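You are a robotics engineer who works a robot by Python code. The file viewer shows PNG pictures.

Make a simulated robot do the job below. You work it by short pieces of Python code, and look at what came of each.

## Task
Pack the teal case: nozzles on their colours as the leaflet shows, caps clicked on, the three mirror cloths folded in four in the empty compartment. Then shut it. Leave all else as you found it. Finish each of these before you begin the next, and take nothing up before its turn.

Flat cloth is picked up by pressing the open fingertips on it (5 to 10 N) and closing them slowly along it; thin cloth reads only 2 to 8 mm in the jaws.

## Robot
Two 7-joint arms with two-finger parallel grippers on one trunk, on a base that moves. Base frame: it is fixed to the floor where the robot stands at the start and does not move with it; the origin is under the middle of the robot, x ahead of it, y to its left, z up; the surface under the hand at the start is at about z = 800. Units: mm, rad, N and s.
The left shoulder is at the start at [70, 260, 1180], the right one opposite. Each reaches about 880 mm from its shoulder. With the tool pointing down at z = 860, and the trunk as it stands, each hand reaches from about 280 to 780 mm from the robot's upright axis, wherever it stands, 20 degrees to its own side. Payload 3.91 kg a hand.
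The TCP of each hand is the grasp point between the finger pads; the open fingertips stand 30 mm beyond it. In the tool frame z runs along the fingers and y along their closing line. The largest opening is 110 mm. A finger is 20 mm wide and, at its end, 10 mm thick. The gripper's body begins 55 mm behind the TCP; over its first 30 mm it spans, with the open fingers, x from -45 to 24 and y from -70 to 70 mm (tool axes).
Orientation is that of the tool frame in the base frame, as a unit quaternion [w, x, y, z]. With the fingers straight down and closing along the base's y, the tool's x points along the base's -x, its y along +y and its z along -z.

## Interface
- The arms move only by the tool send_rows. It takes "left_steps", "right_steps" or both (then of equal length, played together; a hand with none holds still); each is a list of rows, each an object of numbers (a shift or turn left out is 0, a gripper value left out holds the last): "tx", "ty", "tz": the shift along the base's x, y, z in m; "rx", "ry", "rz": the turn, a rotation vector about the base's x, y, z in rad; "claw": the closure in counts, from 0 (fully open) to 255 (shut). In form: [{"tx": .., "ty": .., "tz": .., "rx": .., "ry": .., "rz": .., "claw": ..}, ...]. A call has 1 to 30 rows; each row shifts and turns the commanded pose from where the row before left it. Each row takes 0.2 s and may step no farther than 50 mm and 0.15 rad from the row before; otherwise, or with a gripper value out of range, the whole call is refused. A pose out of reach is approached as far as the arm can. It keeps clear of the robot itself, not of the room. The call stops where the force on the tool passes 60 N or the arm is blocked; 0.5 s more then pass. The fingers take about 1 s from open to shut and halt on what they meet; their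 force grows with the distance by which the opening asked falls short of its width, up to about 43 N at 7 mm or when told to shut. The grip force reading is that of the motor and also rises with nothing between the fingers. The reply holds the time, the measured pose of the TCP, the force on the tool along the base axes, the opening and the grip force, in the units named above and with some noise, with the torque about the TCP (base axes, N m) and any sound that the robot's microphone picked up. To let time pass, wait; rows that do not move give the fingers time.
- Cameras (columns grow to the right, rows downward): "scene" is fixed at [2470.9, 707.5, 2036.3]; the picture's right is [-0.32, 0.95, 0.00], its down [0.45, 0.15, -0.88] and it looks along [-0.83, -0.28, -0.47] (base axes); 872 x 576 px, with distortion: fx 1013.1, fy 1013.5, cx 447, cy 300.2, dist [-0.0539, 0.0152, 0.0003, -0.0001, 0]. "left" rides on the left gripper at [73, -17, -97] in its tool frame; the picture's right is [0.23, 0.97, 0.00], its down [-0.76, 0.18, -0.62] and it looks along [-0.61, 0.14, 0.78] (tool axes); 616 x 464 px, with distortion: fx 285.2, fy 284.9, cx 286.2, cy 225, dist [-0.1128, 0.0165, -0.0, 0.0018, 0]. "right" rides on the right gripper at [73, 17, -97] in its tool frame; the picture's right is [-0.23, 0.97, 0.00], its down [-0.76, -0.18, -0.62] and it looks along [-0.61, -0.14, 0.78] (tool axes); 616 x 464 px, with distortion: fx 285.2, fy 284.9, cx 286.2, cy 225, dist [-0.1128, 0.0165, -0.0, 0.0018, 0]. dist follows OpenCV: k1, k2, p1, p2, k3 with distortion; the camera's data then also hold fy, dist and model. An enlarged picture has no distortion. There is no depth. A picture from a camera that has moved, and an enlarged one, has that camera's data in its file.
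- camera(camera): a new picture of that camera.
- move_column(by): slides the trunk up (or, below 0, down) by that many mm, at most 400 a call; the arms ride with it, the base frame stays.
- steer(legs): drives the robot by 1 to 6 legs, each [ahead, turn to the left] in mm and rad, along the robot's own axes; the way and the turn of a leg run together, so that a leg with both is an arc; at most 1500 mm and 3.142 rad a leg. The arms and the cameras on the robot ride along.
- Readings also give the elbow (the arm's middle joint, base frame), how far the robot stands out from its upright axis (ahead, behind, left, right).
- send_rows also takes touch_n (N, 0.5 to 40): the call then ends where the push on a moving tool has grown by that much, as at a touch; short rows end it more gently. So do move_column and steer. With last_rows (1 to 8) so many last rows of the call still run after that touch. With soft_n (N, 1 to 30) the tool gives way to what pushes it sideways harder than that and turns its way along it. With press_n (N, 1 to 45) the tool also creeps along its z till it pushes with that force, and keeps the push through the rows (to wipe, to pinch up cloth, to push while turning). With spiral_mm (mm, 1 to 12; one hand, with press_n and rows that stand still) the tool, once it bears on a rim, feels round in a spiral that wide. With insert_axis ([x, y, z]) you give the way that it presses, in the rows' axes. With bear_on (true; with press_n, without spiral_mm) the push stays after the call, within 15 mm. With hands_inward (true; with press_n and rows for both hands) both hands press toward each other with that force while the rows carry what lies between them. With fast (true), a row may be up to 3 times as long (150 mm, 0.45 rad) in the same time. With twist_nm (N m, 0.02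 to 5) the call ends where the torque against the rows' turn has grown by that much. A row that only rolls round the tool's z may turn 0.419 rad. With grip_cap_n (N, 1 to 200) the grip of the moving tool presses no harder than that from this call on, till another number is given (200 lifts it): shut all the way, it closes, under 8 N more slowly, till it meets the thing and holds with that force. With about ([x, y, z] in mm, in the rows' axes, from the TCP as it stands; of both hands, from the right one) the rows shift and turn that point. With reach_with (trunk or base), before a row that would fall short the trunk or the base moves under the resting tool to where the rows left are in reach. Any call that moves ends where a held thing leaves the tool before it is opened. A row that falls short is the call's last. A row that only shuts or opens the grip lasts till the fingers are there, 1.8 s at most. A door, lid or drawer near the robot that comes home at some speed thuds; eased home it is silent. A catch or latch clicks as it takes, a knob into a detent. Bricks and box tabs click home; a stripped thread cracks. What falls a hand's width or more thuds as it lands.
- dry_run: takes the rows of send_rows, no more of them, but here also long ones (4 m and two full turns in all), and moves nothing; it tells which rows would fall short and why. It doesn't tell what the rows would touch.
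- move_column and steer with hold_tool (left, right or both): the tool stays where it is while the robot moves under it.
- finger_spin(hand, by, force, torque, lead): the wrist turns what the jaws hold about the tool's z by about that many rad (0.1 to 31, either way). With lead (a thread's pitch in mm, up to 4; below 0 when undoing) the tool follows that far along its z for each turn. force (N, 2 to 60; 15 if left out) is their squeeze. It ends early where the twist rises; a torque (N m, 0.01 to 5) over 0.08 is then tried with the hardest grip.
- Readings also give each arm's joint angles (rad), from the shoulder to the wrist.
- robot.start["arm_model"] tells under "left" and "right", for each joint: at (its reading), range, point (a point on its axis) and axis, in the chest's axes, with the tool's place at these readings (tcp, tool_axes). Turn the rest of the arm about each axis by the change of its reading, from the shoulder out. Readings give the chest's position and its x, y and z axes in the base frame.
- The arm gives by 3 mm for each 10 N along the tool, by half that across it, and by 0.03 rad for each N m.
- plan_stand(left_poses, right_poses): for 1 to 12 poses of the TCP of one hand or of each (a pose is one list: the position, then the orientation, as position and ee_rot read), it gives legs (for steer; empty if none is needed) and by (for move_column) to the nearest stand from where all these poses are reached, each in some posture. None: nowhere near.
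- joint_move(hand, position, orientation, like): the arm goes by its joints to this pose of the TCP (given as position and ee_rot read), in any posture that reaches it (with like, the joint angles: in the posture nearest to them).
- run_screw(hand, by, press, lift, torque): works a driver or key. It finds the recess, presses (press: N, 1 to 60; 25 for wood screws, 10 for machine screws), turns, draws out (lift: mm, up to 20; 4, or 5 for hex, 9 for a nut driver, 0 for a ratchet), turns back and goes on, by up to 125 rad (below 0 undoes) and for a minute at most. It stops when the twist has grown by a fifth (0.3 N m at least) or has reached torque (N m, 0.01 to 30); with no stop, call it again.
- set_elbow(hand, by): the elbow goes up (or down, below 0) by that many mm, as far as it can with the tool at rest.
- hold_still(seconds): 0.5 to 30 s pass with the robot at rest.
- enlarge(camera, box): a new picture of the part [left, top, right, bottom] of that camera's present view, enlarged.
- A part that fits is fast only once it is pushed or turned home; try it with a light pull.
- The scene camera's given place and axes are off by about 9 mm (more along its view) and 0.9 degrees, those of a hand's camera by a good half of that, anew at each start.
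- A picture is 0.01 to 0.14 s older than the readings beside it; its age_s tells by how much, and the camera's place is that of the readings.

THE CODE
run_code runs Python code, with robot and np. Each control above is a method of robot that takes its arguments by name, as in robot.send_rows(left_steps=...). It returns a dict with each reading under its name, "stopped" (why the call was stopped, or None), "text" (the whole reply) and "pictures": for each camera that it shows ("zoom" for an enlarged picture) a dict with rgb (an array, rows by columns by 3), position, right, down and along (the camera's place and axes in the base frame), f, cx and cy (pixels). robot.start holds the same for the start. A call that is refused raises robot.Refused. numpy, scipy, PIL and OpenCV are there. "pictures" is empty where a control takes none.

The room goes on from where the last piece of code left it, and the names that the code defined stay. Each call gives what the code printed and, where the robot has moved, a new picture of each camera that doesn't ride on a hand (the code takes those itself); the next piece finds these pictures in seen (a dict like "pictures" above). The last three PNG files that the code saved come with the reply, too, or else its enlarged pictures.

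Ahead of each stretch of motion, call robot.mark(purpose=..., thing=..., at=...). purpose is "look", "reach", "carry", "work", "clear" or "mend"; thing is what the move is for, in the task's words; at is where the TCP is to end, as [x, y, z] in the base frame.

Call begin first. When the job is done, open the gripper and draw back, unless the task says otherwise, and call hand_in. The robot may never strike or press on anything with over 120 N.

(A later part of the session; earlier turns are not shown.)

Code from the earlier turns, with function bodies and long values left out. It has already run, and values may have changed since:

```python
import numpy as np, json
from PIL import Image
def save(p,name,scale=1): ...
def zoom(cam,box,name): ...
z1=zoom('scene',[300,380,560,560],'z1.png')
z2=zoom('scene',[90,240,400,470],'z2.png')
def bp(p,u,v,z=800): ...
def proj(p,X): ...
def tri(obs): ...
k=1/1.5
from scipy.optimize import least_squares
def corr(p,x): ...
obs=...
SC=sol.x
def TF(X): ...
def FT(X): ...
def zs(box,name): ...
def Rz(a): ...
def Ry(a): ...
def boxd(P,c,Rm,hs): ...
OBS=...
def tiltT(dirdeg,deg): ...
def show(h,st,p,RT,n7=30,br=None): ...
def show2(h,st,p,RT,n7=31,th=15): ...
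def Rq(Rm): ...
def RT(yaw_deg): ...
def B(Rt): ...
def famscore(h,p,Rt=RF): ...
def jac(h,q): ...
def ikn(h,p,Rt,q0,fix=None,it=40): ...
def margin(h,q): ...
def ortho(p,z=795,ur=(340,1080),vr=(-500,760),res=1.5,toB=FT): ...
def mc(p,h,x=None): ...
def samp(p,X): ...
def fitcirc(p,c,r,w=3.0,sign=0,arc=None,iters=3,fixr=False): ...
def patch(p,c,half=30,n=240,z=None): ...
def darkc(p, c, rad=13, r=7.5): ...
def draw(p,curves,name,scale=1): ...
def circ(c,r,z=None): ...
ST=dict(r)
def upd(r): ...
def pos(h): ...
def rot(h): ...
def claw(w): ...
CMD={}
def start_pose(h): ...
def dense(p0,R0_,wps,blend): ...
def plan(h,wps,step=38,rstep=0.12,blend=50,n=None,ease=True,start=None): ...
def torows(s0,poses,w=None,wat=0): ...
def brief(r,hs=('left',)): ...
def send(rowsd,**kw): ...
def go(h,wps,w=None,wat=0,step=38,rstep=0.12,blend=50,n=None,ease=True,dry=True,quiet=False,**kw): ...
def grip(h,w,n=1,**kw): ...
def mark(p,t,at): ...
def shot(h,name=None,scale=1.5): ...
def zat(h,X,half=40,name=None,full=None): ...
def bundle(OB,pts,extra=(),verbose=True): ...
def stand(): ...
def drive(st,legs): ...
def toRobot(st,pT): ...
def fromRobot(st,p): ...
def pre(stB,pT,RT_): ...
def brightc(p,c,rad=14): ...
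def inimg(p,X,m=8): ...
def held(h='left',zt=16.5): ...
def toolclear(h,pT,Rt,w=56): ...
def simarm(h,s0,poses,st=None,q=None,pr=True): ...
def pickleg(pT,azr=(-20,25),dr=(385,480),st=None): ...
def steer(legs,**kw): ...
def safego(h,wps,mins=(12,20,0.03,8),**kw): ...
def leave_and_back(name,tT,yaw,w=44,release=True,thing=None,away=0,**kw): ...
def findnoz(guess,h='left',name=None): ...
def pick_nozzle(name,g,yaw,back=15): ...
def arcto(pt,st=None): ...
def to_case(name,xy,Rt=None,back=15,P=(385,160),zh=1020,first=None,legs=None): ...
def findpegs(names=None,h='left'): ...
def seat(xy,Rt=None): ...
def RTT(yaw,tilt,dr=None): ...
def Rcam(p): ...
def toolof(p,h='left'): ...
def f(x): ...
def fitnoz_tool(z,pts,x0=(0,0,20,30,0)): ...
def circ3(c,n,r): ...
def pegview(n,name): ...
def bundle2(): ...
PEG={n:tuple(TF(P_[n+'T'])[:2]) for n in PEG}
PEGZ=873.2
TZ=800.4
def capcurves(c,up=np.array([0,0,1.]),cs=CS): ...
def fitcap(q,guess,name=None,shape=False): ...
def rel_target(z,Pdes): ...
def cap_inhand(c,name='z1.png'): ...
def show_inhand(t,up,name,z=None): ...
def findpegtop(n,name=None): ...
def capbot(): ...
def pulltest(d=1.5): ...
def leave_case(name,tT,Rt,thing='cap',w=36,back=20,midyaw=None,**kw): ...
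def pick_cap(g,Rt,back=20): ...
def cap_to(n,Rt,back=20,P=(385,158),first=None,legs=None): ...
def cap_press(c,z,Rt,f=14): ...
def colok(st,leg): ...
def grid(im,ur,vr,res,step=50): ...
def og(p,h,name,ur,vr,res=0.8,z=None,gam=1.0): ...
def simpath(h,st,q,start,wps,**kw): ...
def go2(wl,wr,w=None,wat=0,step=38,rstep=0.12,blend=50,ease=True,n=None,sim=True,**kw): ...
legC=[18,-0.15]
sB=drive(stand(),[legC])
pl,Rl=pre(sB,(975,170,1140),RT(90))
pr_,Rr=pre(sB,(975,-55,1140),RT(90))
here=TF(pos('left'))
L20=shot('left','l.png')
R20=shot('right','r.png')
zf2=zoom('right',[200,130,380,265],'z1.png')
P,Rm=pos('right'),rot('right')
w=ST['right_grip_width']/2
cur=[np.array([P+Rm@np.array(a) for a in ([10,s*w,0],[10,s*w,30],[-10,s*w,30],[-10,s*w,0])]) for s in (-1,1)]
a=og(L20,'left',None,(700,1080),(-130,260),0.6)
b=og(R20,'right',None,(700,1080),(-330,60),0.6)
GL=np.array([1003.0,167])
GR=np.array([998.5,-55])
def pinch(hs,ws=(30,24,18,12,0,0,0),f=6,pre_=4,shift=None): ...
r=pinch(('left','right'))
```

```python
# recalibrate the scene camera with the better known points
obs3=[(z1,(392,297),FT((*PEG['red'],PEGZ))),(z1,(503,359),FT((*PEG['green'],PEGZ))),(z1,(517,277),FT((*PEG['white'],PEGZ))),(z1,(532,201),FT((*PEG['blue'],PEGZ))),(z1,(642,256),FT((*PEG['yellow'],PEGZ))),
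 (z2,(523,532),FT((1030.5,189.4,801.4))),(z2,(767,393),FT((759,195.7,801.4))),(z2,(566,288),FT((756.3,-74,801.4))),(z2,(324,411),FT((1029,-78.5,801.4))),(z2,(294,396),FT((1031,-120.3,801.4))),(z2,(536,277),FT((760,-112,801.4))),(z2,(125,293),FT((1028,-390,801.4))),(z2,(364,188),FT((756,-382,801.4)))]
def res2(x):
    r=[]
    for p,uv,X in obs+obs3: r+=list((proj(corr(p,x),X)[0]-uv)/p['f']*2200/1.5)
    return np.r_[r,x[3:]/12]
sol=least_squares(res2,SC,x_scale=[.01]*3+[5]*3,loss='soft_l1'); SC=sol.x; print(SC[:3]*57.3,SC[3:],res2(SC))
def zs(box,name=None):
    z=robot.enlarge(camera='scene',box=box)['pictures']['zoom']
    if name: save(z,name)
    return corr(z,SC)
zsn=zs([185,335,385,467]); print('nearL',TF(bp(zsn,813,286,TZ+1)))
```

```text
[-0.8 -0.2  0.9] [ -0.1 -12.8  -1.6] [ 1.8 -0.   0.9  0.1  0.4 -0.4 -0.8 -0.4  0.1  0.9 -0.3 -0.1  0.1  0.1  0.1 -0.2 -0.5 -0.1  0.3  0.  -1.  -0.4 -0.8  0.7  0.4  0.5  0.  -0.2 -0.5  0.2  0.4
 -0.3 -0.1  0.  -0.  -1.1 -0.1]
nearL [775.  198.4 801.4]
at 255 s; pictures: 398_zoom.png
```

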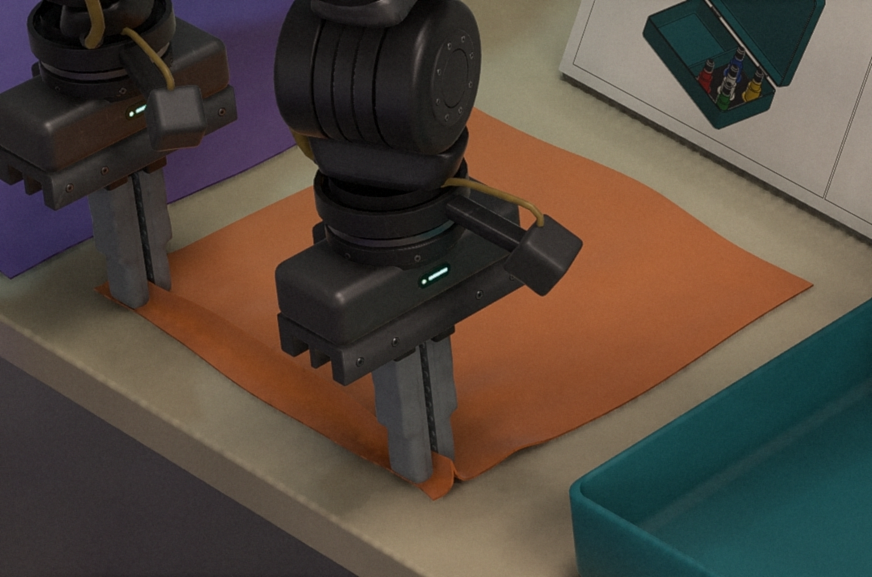

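```python
def tip(h): return TF(pos(h)+30*rot(h)[:,2])
def arcwps(t0,t1,H,yaw,tilt1,dr,ths=(25,50,75,100,125,150,168,180),tilt0=0):
    W=[]
    for th in ths:
        a=np.radians(th); f=(1-np.cos(a))/2; p=t0+(t1-t0)*f+np.array([0,0,H*np.sin(a)]); Rt=RTT(yaw,tilt0+(tilt1-tilt0)*min(1,th/150),dr)
        W.append((FT(p-30*Rt[:,2]),B(Rt)))
    return W
tl,tr=tip('left'),tip('right'); print(tl,tr)
wl=arcwps(tl,np.array([816,173,811.]),74,90,20,180); wr=arcwps(tr,np.array([813,-49,811.]),74,90,20,180)
for h,w_ in (('left',wl),('right',wr)): simarm(h,*plan(h,w_,blend=15))
mark('work','orange mirror cloth',wl[-1][0])
go2(wl,wr,step=20,blend=15,sim=False)
zl=zoom('left',[130,40,430,265],'z1.png'); zr=zoom('right',[130,40,430,265],'z2.png'); zsn=zs([205,335,405,467],'z3.png')
```

```text
[1002.6  166.8  801.7] [998.3 -54.4 801.5]
sim arm,trunk,joint,tool [47.42, 173.03, 0.15, 17.0] q [1.41, -0.0, -2.13, 1.95, -1.29, -0.66, 2.13]
sim arm,trunk,joint,tool [100.38, 183.01, 0.38, 32.18] q [1.44, 0.31, -2.18, 2.04, -1.01, -0.74, -1.61]
left T [806.4 173.  835.3] F [-0.8, -1.4, 0.6] w 2.5 g 11.2 q [1.438, -0.026, -2.189, 1.948, -1.225, -0.635, 2.129] elT [ 858.   321.3 1209. ]
right T [802.  -49.6 836.3] F [0.7, 1.4, 0.9] w 2.9 g 10.4 q [1.442, 0.305, -2.189, 2.044, -1.011, -0.738, -1.602] elT [ 780.2 -248.2 1211. ]
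  t 258.3 chest [420.8, -4.7, 1276.5] stopped: None ["left joints allow a turn about the tool's z of: [5.236, -0.873]", "right joints allow a turn about the tool's z of: [4.712, -1.396]"]
at 258 s; pictures: scene, z1.png, z2.png, z3.png
```

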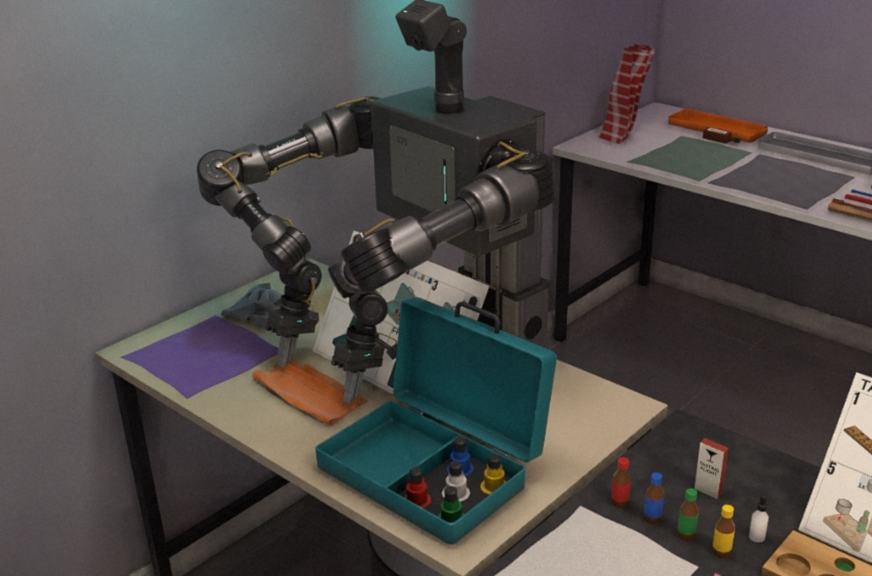

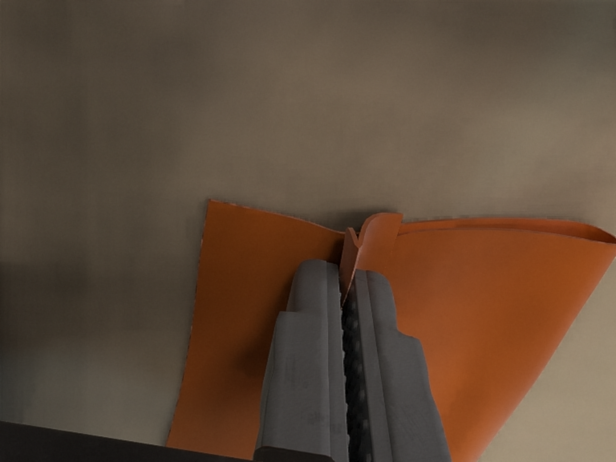

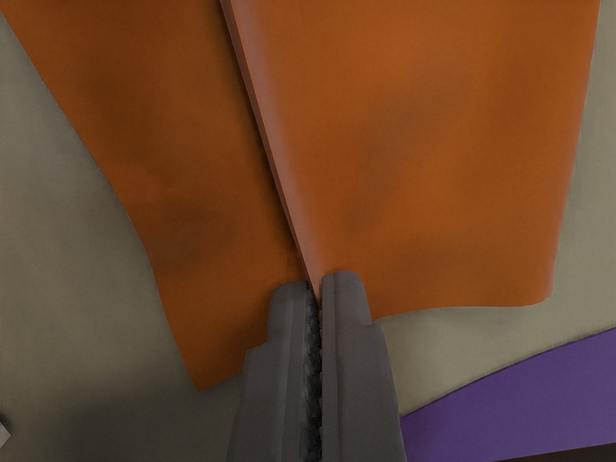

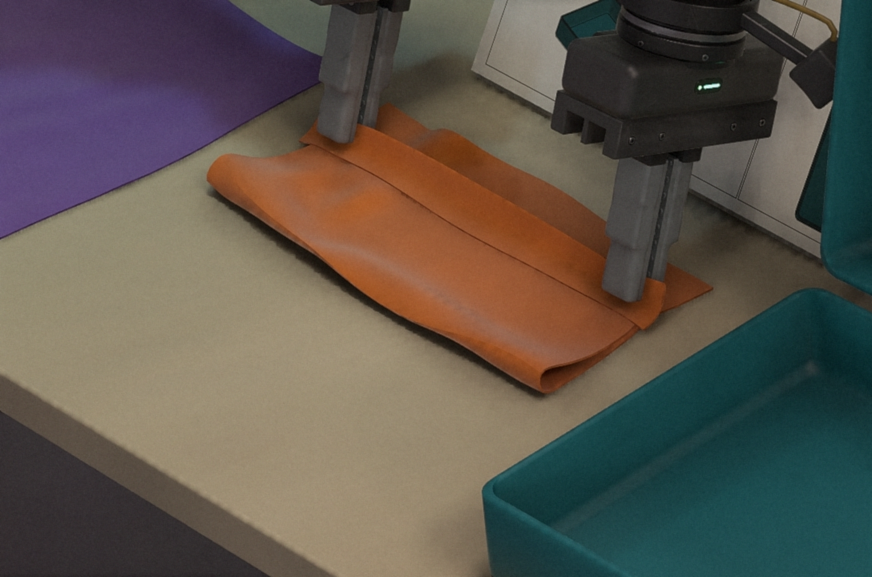

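```python
print('near corners',TF(bp(mc(zl,'left'),208,199,TZ+1)),TF(bp(mc(zr,'right'),198,390,TZ+1)), tip('left'),tip('right'))
def release(hs,d,w=44,n=4):
    R_={}
    for h in hs:
        dd=FT(d)/1000/n; R_[h+'_steps']=[dict(tx=float(dd[0]),ty=float(dd[1]),tz=float(dd[2]),claw=claw(max(14,w*(i+1)/n))) for i in range(n)]+[{}]
    r=upd(robot.send_rows(**R_)); CMD.clear(); brief(r,hs); return r
mark('clear','orange mirror cloth',pos('left')+FT((-18,0,16)))
release(('left','right'),(-18,0,16))
zl=zoom('left',[130,40,430,265],'z1.png'); zr=zoom('right',[130,40,430,265],'z2.png'); zsn=zs([205,335,405,467],'z3.png')
```

```text
near corners [781.  193.4 801.4] [770.9 -66.5 801.4] [816.5 173.  807. ] [812.  -49.7 808. ]
left T [788.1 172.6 851.7] F [-0.2, -0.2, -0.3] w 43.6 g 0.0 q [1.461, -0.065, -2.178, 2.03, -1.3, -0.63, 2.267] elT [ 856.2  306.7 1218. ]
right T [784.5 -49.7 852.8] F [0.2, 0.3, 0.3] w 44.3 g 0.2 q [1.47, 0.286, -2.194, 2.135, -1.087, -0.761, -1.468] elT [ 785.2 -241.9 1221. ]
  t 259.6 chest [420.4, -4.7, 1276.5] stopped: None ["left joints allow a turn about the tool's z of: [5.236, -0.698]", "right joints allow a turn about the tool's z of: [4.538, -1.571]"]
at 260 s; pictures: scene, z1.png, z2.png, z3.png
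```

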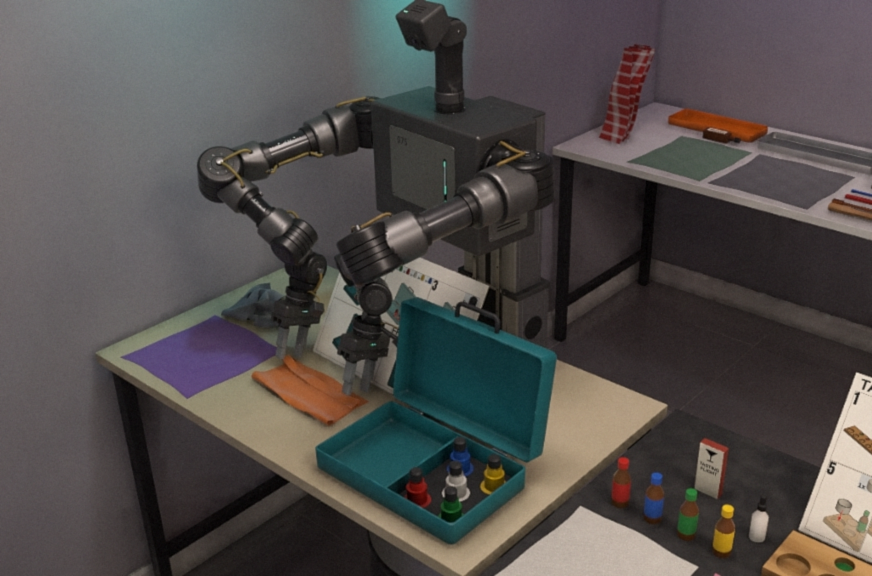

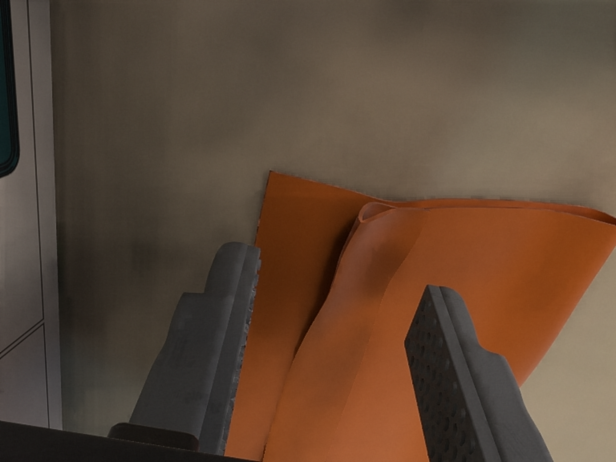

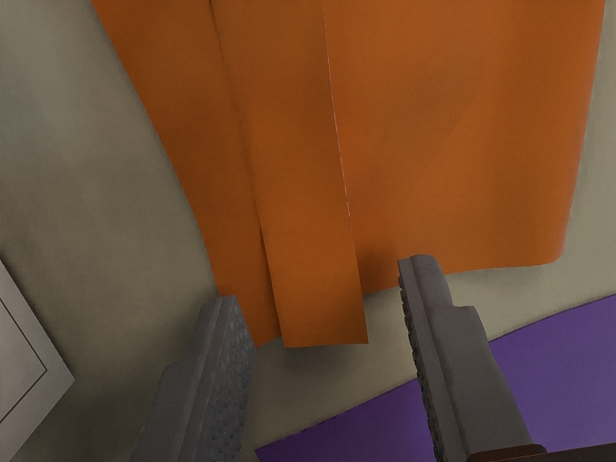

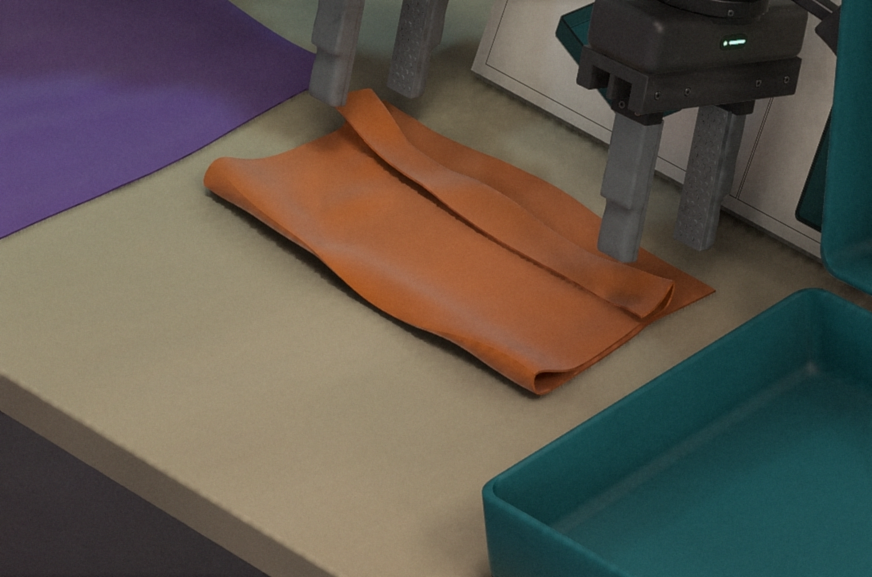

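```python
r=upd(robot.hold_still(seconds=1.5))
zl=zoom('left',[200,80,400,230],'z1.png'); zr=zoom('right',[180,60,400,250],'z2.png'); zsn=zs([245,345,375,431],'z3.png')
```

```text
at 261 s; pictures: scene, z1.png, z2.png, z3.png
```

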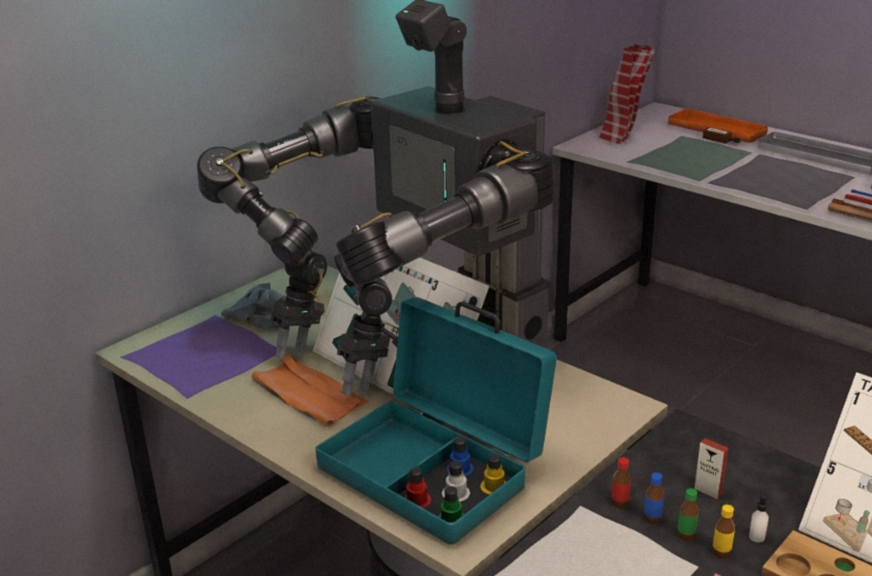

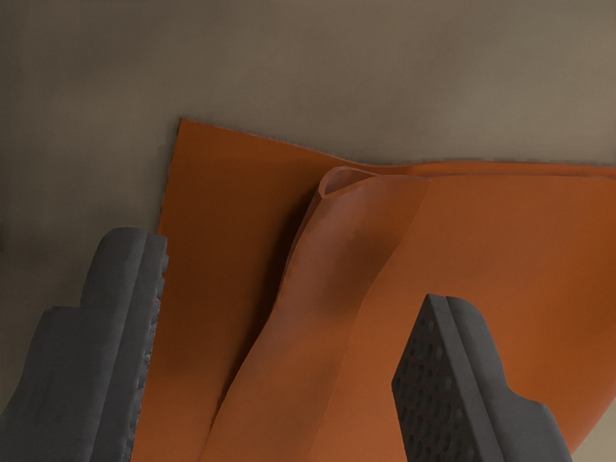

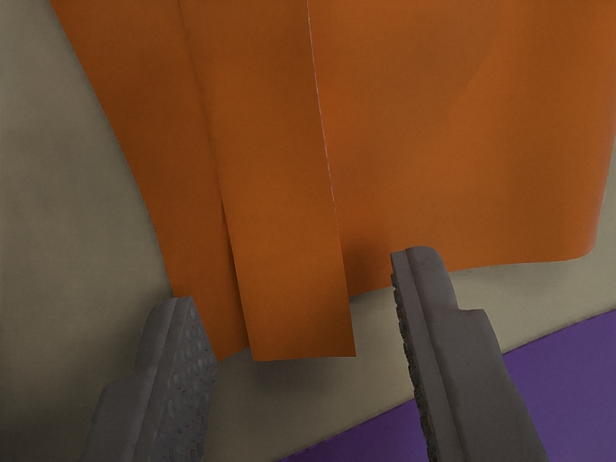

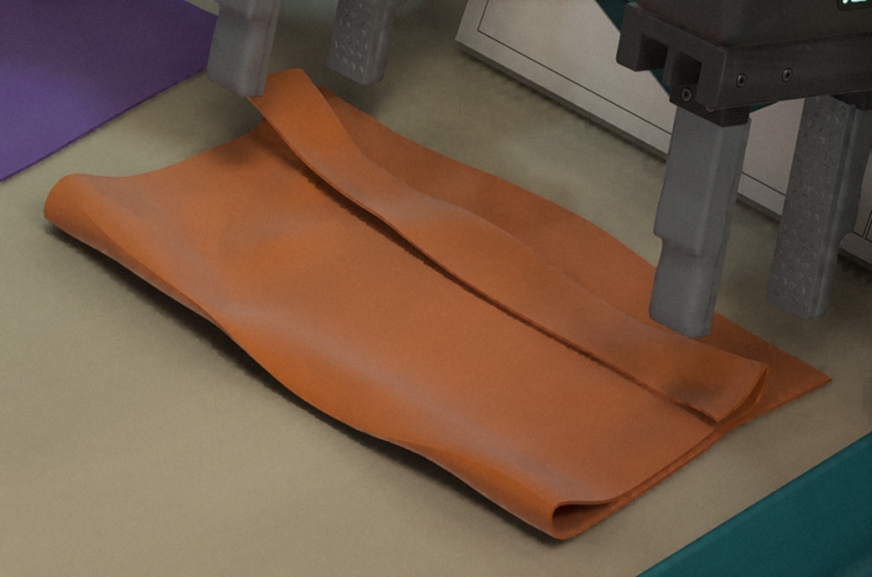

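```python
zl=zoom('left',[130,60,450,300],'z1.png'); zr=zoom('right',[100,0,420,240],'z2.png'); zsn=zs([245,345,375,431])
ur,vr=(740,930),(-100,220)
ims=[og(zl,'left',None,ur,vr,0.4,z=805,gam=0.8),og(zr,'right',None,ur,vr,0.4,z=805,gam=0.7),og(zsn,None,None,ur,vr,0.4,z=805,gam=0.8)]
Image.fromarray(np.vstack(ims)).save('o.png')
```

```text
at 261 s; pictures: z1.png, z2.png, o.png
```

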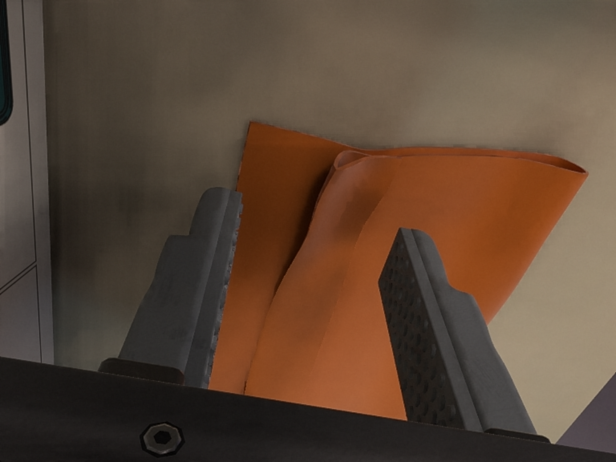

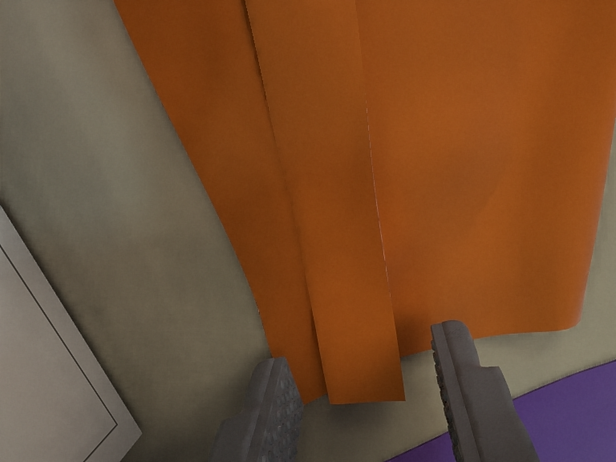

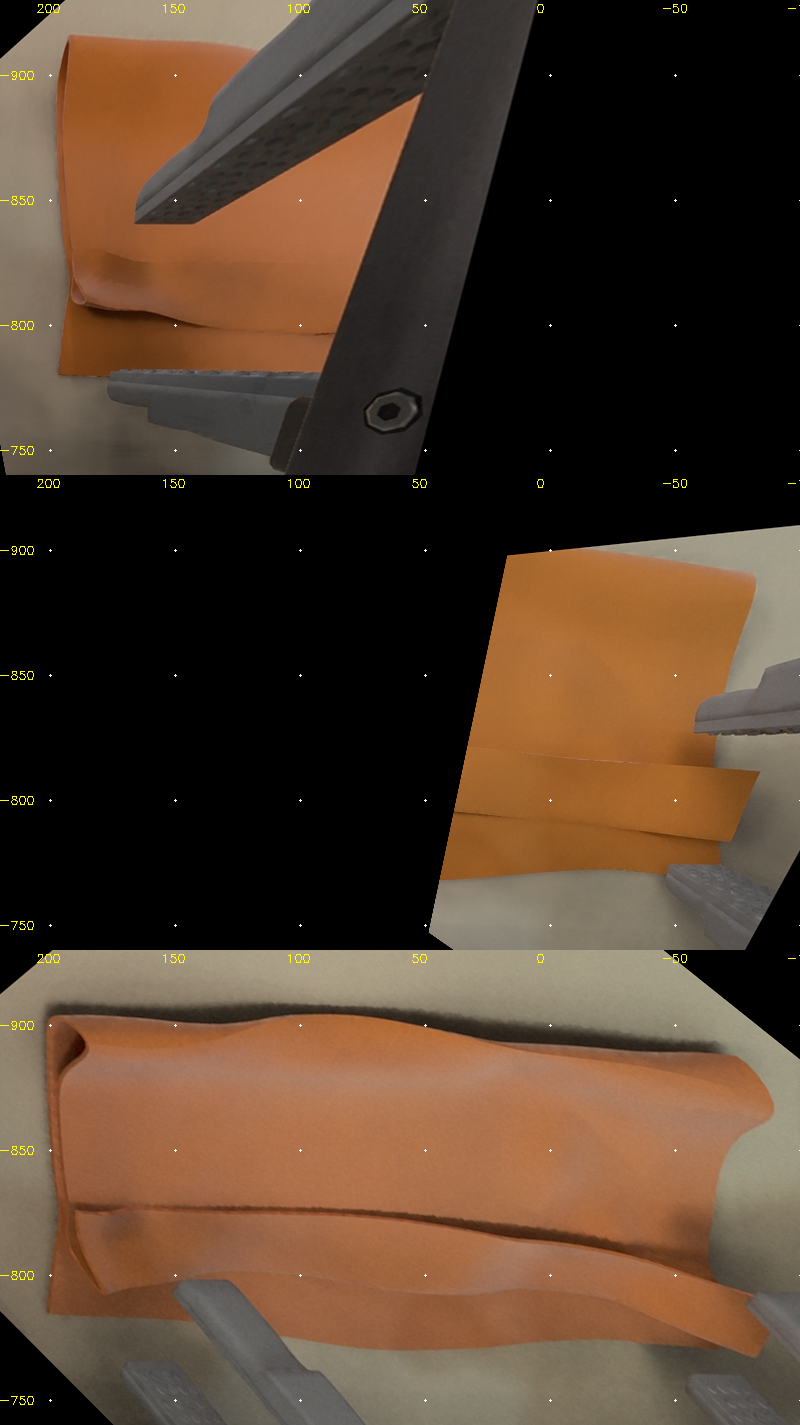

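```python
EL=np.array([826.,140]); ER=np.array([813.5,-22]); W_=34
mark('mend','orange mirror cloth',FT((*EL,834)))
def tcp_for(E,du,z,w=W_): return FT((E[0]+du-w/2,E[1],z+30))
go2([(tcp_for(EL,4,824),B(RT(90))),(tcp_for(EL,4,810),None)],[(tcp_for(ER,5,826),B(RT(90))),(tcp_for(ER,5,811),None)],w=W_,step=14,rstep=0.07,blend=10)
zl=zoom('left',[180,80,420,260],'z1.png'); zr=zoom('right',[180,80,420,260],'z2.png'); zsn=zs([245,345,375,431],'z3.png')
```

```text
sim arm,trunk,joint,tool [64.28, 172.15, 0.2, 20.47] q [1.44, 0.04, -2.05, 1.72, -1.11, -0.2, 1.79]
sim arm,trunk,joint,tool [99.12, 198.28, 0.38, 26.69] q [1.48, 0.24, -2.11, 1.85, -1.05, -0.23, -1.69]
left T [813.  140.4 840.4] F [0.3, -0.3, 0.3] w 33.5 g 0.1 q [1.445, 0.033, -2.056, 1.721, -1.105, -0.194, 1.789] elT [ 863.2  340.7 1216. ]
right T [801.3 -21.5 840.9] F [0.0, -0.1, 0.3] w 34.2 g 0.1 q [1.471, 0.239, -2.101, 1.847, -1.056, -0.237, -1.695] elT [ 790.8 -223.6 1225. ]
  t 263.1 chest [420.8, -4.7, 1277.2] stopped: None ["left joints allow a turn about the tool's z of: [4.887, -1.222]", "right joints allow a turn about the tool's z of: [4.712, -1.396]"]
at 263 s; pictures: scene, z1.png, z2.png, z3.png
```

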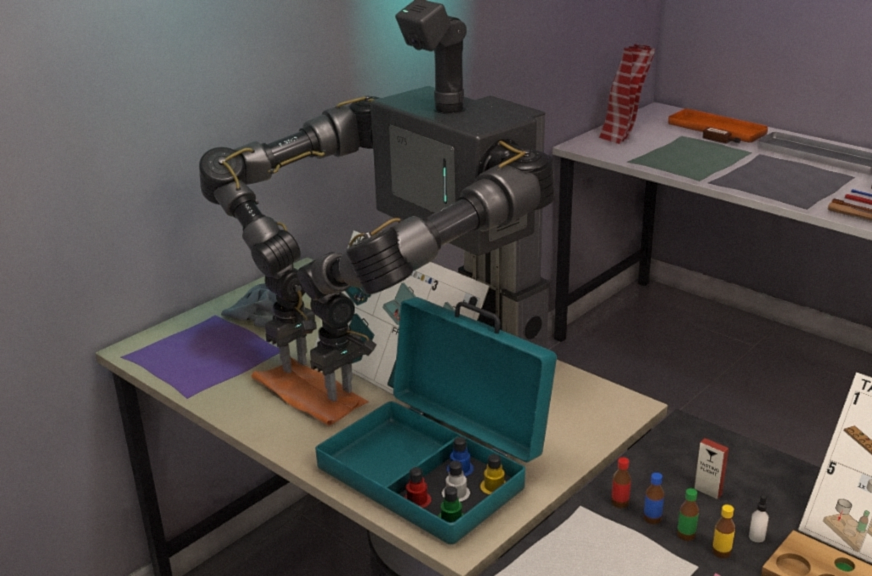

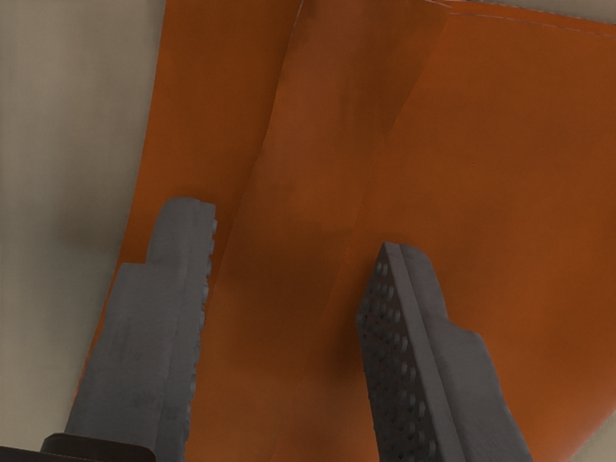

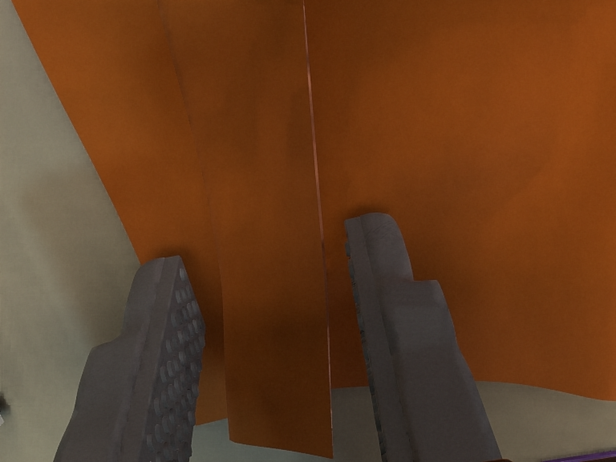

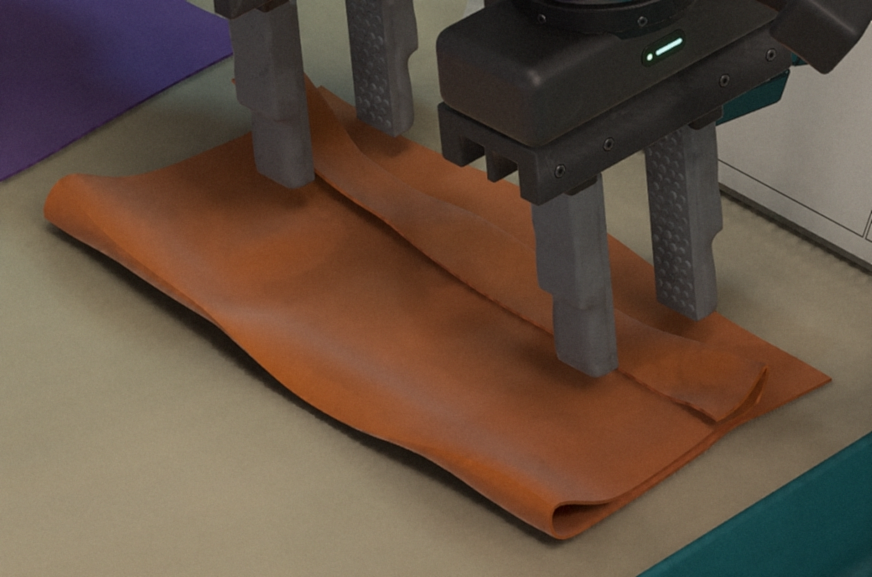

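```python
def stroke(pl,pr,hs=('left','right'),ws=None):
    R_={}
    for h,pp in (('left',pl),('right',pr)):
        if h not in hs: continue
        rows=[]
        for i,(du,dz) in enumerate(pp):
            d=FT((du,0,dz))/1000; row=dict(tx=float(d[0]),ty=float(d[1]),tz=float(d[2]))
            if ws is not None and ws[i] is not None: row['claw']=claw(ws[i])
            rows.append(row)
        R_[h+'_steps']=rows
    r=upd(robot.send_rows(**R_)); CMD.clear(); brief(r,hs)
pl=[(0,-4),(0,-3.3),(0,0),(0,0),(-2.5,0),(-2.5,0),(-1.5,1.5),(-2,3),(-2,4),(-3,5),(-4,5),(-5,4)]
pr=[(0,-4),(0,-2.5),(0,0),(0,0),(-3,0),(-3,0),(-1.5,1.5),(-2,3),(-2.5,4),(-3,4),(-4,4),(-5,3)]
stroke(pl,pr)
zl=zoom('left',[180,80,420,260],'z1.png'); zr=zoom('right',[180,80,420,260],'z2.png'); zsn=zs([245,345,375,431],'z3.png')
```

```text
left T [790.5 140.9 855.5] F [0.2, -0.2, -0.1] w 33.5 g 0.1 q [1.463, 0.028, -2.03, 1.822, -1.147, -0.218, 1.89] elT [ 863.9  338.8 1222. ]
right T [778.  -22.4 854.4] F [0.3, -0.1, -0.1] w 34.2 g 0.1 q [1.503, 0.246, -2.112, 1.962, -1.07, -0.269, -1.597] elT [ 791.9 -226.4 1235. ]
  t 266.0 chest [420.7, -4.5, 1276.4] stopped: None ["left joints allow a turn about the tool's z of: [5.061, -1.047]", "right joints allow a turn about the tool's z of: [4.538, -1.396]"]
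at 266 s; pictures: scene, z1.png, z2.png, z3.png
```

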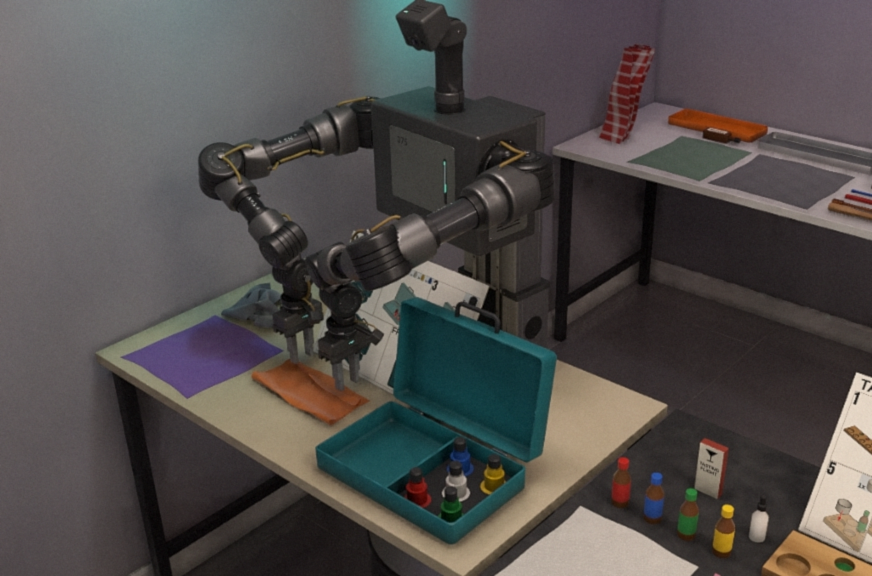

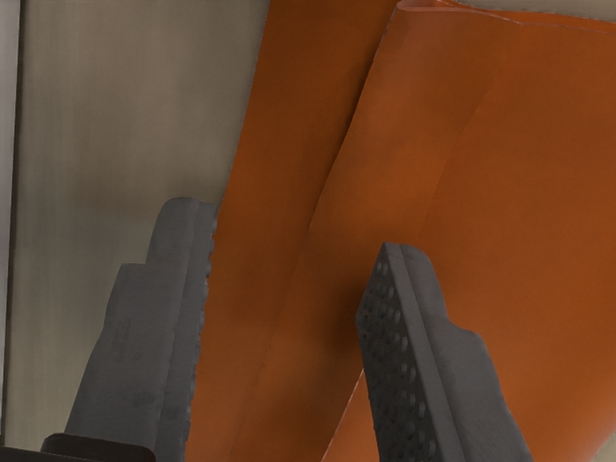

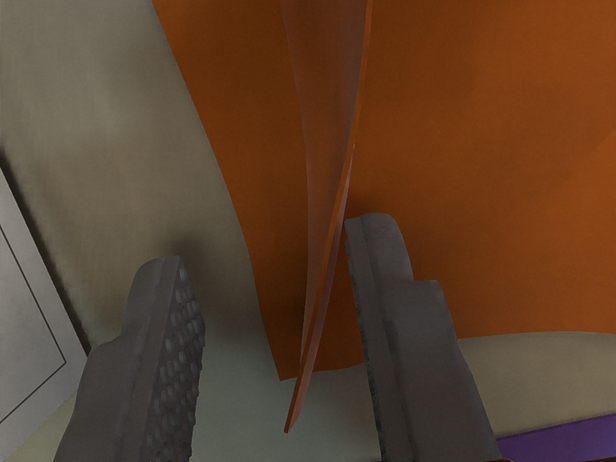

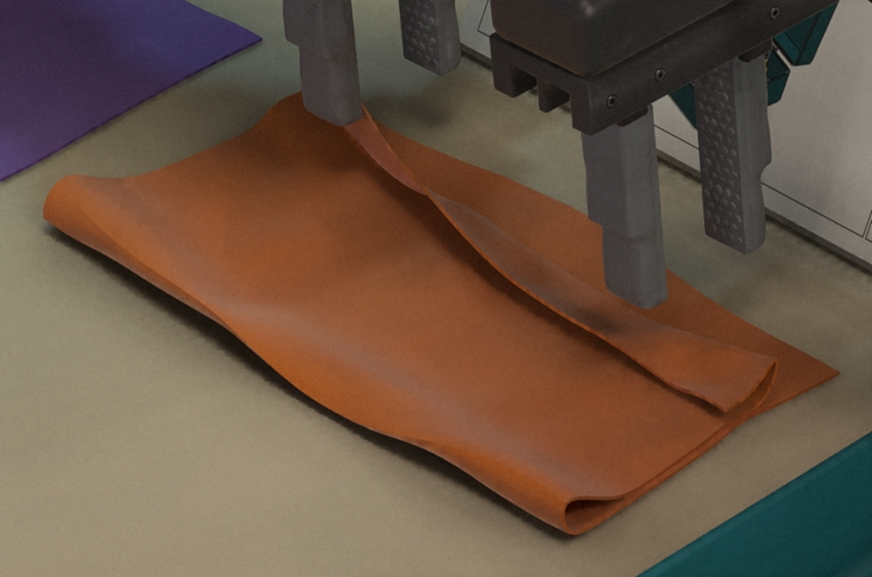

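```python
pr=[(-5,0),(-4,-2),(-3,-4),(-2,-5),(-2,-5),(-1,-3),(0,0)]
stroke(None,pr,('right',),ws=[None,28,22,16,None,None,None])
zl=zoom('left',[150,80,450,305],'z1.png'); zr=zoom('right',[180,20,460,230],'z2.png'); zsn=zs([245,345,375,431],'z3.png')
```

```text
right T [760.  -21.9 835.5] F [0.1, -0.2, 0.2] w 16.2 g 0.1 q [1.454, 0.241, -2.133, 1.977, -1.059, -0.33, -1.583] elT [ 790.3 -224.9 1216. ]
  t 267.5 chest [420.8, -4.7, 1276.4] stopped: None ["right joints allow a turn about the tool's z of: [4.538, -1.396]"]
at 268 s; pictures: scene, z1.png, z2.png, z3.png
```

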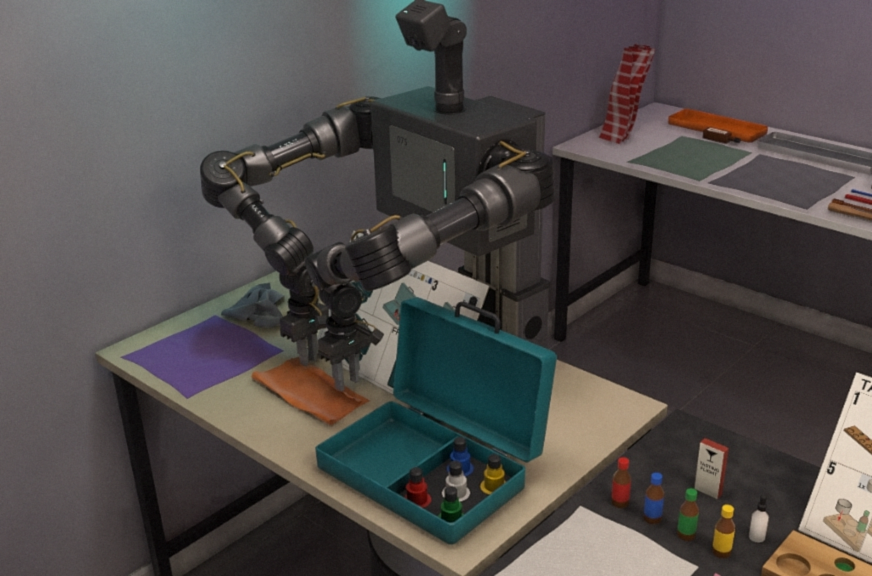

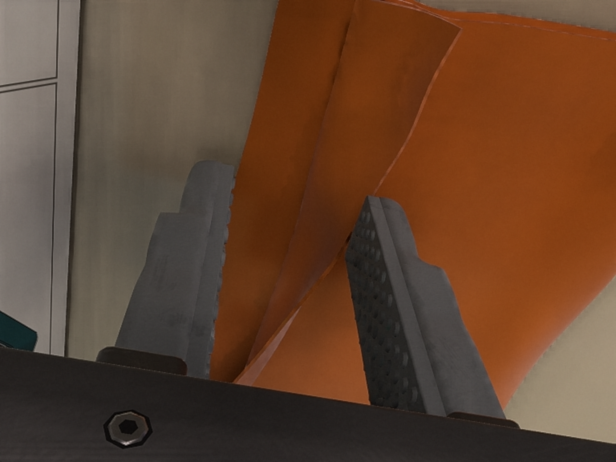

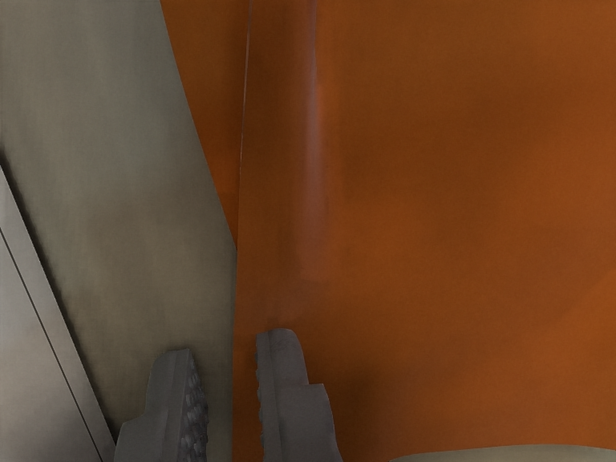

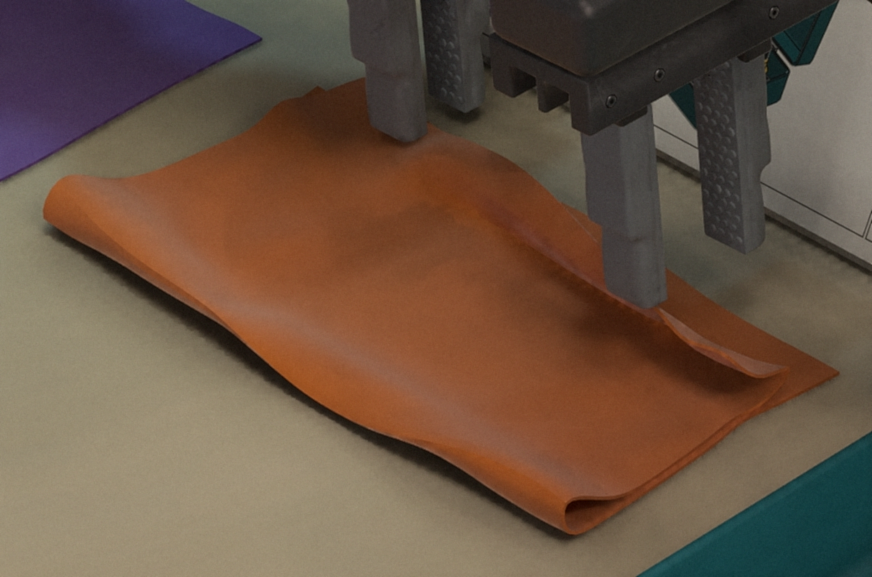

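```python
q=mc(zl,'left'); X,e=tri([(q,461,28),(zsn,778,376)]); print(TF(X),e)
for uv in ((410,140),(372,197),(330,268),(295,315)): print([TF(bp(q,*uv,zz))[:2] for zz in (815,820,825)])
for uv in ((720,358),(665,315),(610,290)): print([TF(bp(zsn,*uv,zz))[:2] for zz in (815,820,825)])
```

```text
[812.5 196.3 820.8] [6.9, 6.9]
[array([817.6, 161.8]), array([815.9, 163.5]), array([814.2, 165.2])]
[array([813.3, 143.7]), array([811.8, 146. ]), array([810.2, 148.3])]
[array([808.7, 117.5]), array([807.3, 120.8]), array([805.9, 124.1])]
[array([802.8,  96.7]), array([801.6, 100.7]), array([800.5, 104.7])]
[array([809.7, 175.5]), array([814.7, 181.2]), array([819.8, 186.8])]
[array([803.6, 143.3]), array([808.7, 149.1]), array([813.8, 154.9])]
[array([805. , 118.5]), array([810. , 124.4]), array([815.1, 130.3])]
at 268 s; pictures: none, as the robot has not moved
```

```python
t=tip('left'); print(t)
def tp(u_far,z,w=34,v=146): return (FT((u_far-w/2,v,z+30)),B(RT(90)))
go('left',[tp(824,828),tp(825,812),tp(815,812),tp(800,817),tp(792,817)],step=7,blend=5)
stroke([(-3,-2),(-2,-3),(-1,-3),(-1,-2.5),(0,0)],None,('left',),ws=[28,22,16,None,None])
zl=zoom('left',[150,40,450,265],'z1.png'); zsn=zs([245,345,375,431],'z3.png')
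```

```text
[790.5 140.7 825.5]
left T [774.5 145.3 847. ] F [0.1, -0.2, 0.0] w 33.5 g 0.1 q [1.44, 0.023, -2.051, 1.859, -1.141, -0.258, 1.929] elT [ 862.4  337.2 1214. ]
  t 270.3 chest [420.8, -4.7, 1277.4] stopped: None ["left joints allow a turn about the tool's z of: [5.061, -1.047]"]
left T [768.  145.7 836.5] F [0.2, -0.1, 0.2] w 15.5 g 0.1 q [1.414, 0.017, -2.061, 1.852, -1.136, -0.283, 1.936] elT [ 860.   335.1 1204. ]
  t 271.3 chest [420.7, -4.7, 1277.4] stopped: None ["left joints allow a turn about the tool's z of: [5.061, -1.047]"]
at 271 s; pictures: scene, z1.png, z3.png
```

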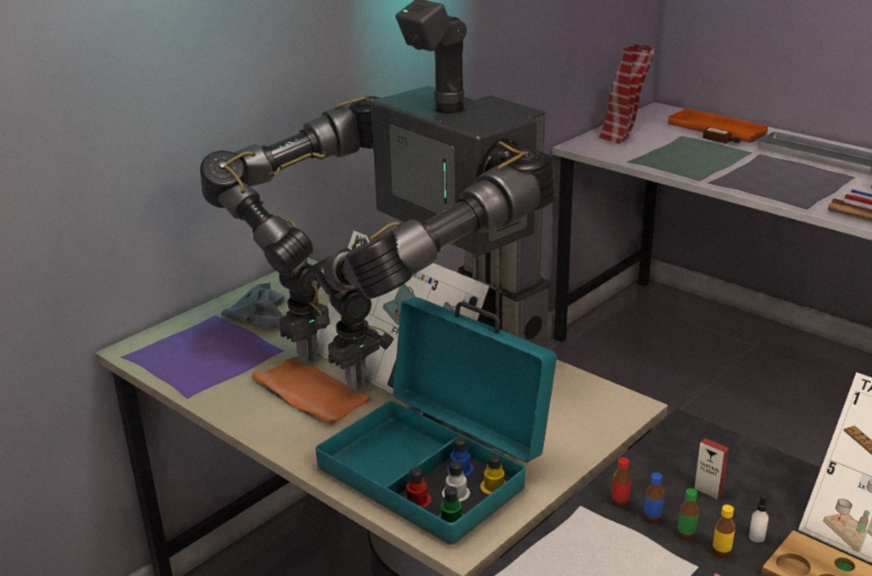

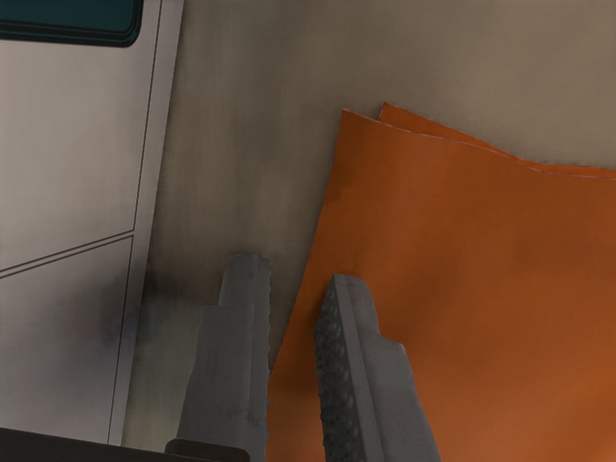

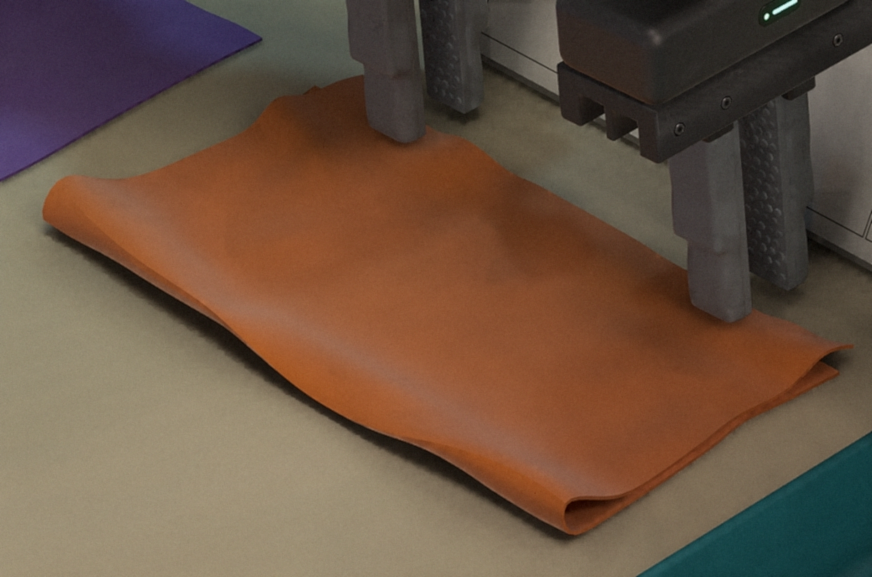

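```python
hl,hr=TF(pos('left')),TF(pos('right'))
mark('reach','orange mirror cloth',FT((845,62,835)))
go2([(FT(hl+[6,0,35]),None),(FT((840,100,930)),B(RT(40))),(FT((845,62,925)),B(RT(0)))],[(FT(hr+[6,0,35]),None),(FT((850,-120,930)),None),(FT((890,-165,930)),None)],w={'left':46,'right':100},wat=1,step=30,blend=25)
L21=shot('left','l.png'); zsn=zs([245,345,375,431],'z3.png')
a=og(L21,'left',None,(740,930),(-100,220),0.4,z=804); b=og(zsn,None,None,(740,930),(-100,220),0.4,z=804); Image.fromarray(np.vstack([a,b])).save('o.png')
```

```text
sim arm,trunk,joint,tool [72.69, 162.27, 0.23, 12.25] q [1.71, -0.17, -2.12, 1.57, -1.0, 0.14, 0.3]
sim arm,trunk,joint,tool [80.38, 198.42, 0.37, 5.88] q [1.71, 0.52, -2.13, 1.69, -1.07, 0.06, -2.11]
left T [844.6  62.  925.3] F [0.3, 0.0, -0.1] w 45.4 g 0.1 q [1.709, -0.175, -2.117, 1.571, -1.004, 0.138, 0.295] elT [ 846.8  265.4 1312. ]
right T [ 890.1 -165.2  929.6] F [0.2, 0.2, 0.2] w 99.4 g 0.0 q [1.705, 0.513, -2.131, 1.691, -1.068, 0.058, -2.105] elT [ 751.1 -318.9 1307. ]
  t 275.2 chest [420.7, -5.1, 1277.7] stopped: None ["left joints allow a turn about the tool's z of: [3.491, -2.793]", "right joints allow a turn about the tool's z of: [5.236, -1.047]"]
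at 275 s; pictures: scene, l.png, z3.png, o.png
```

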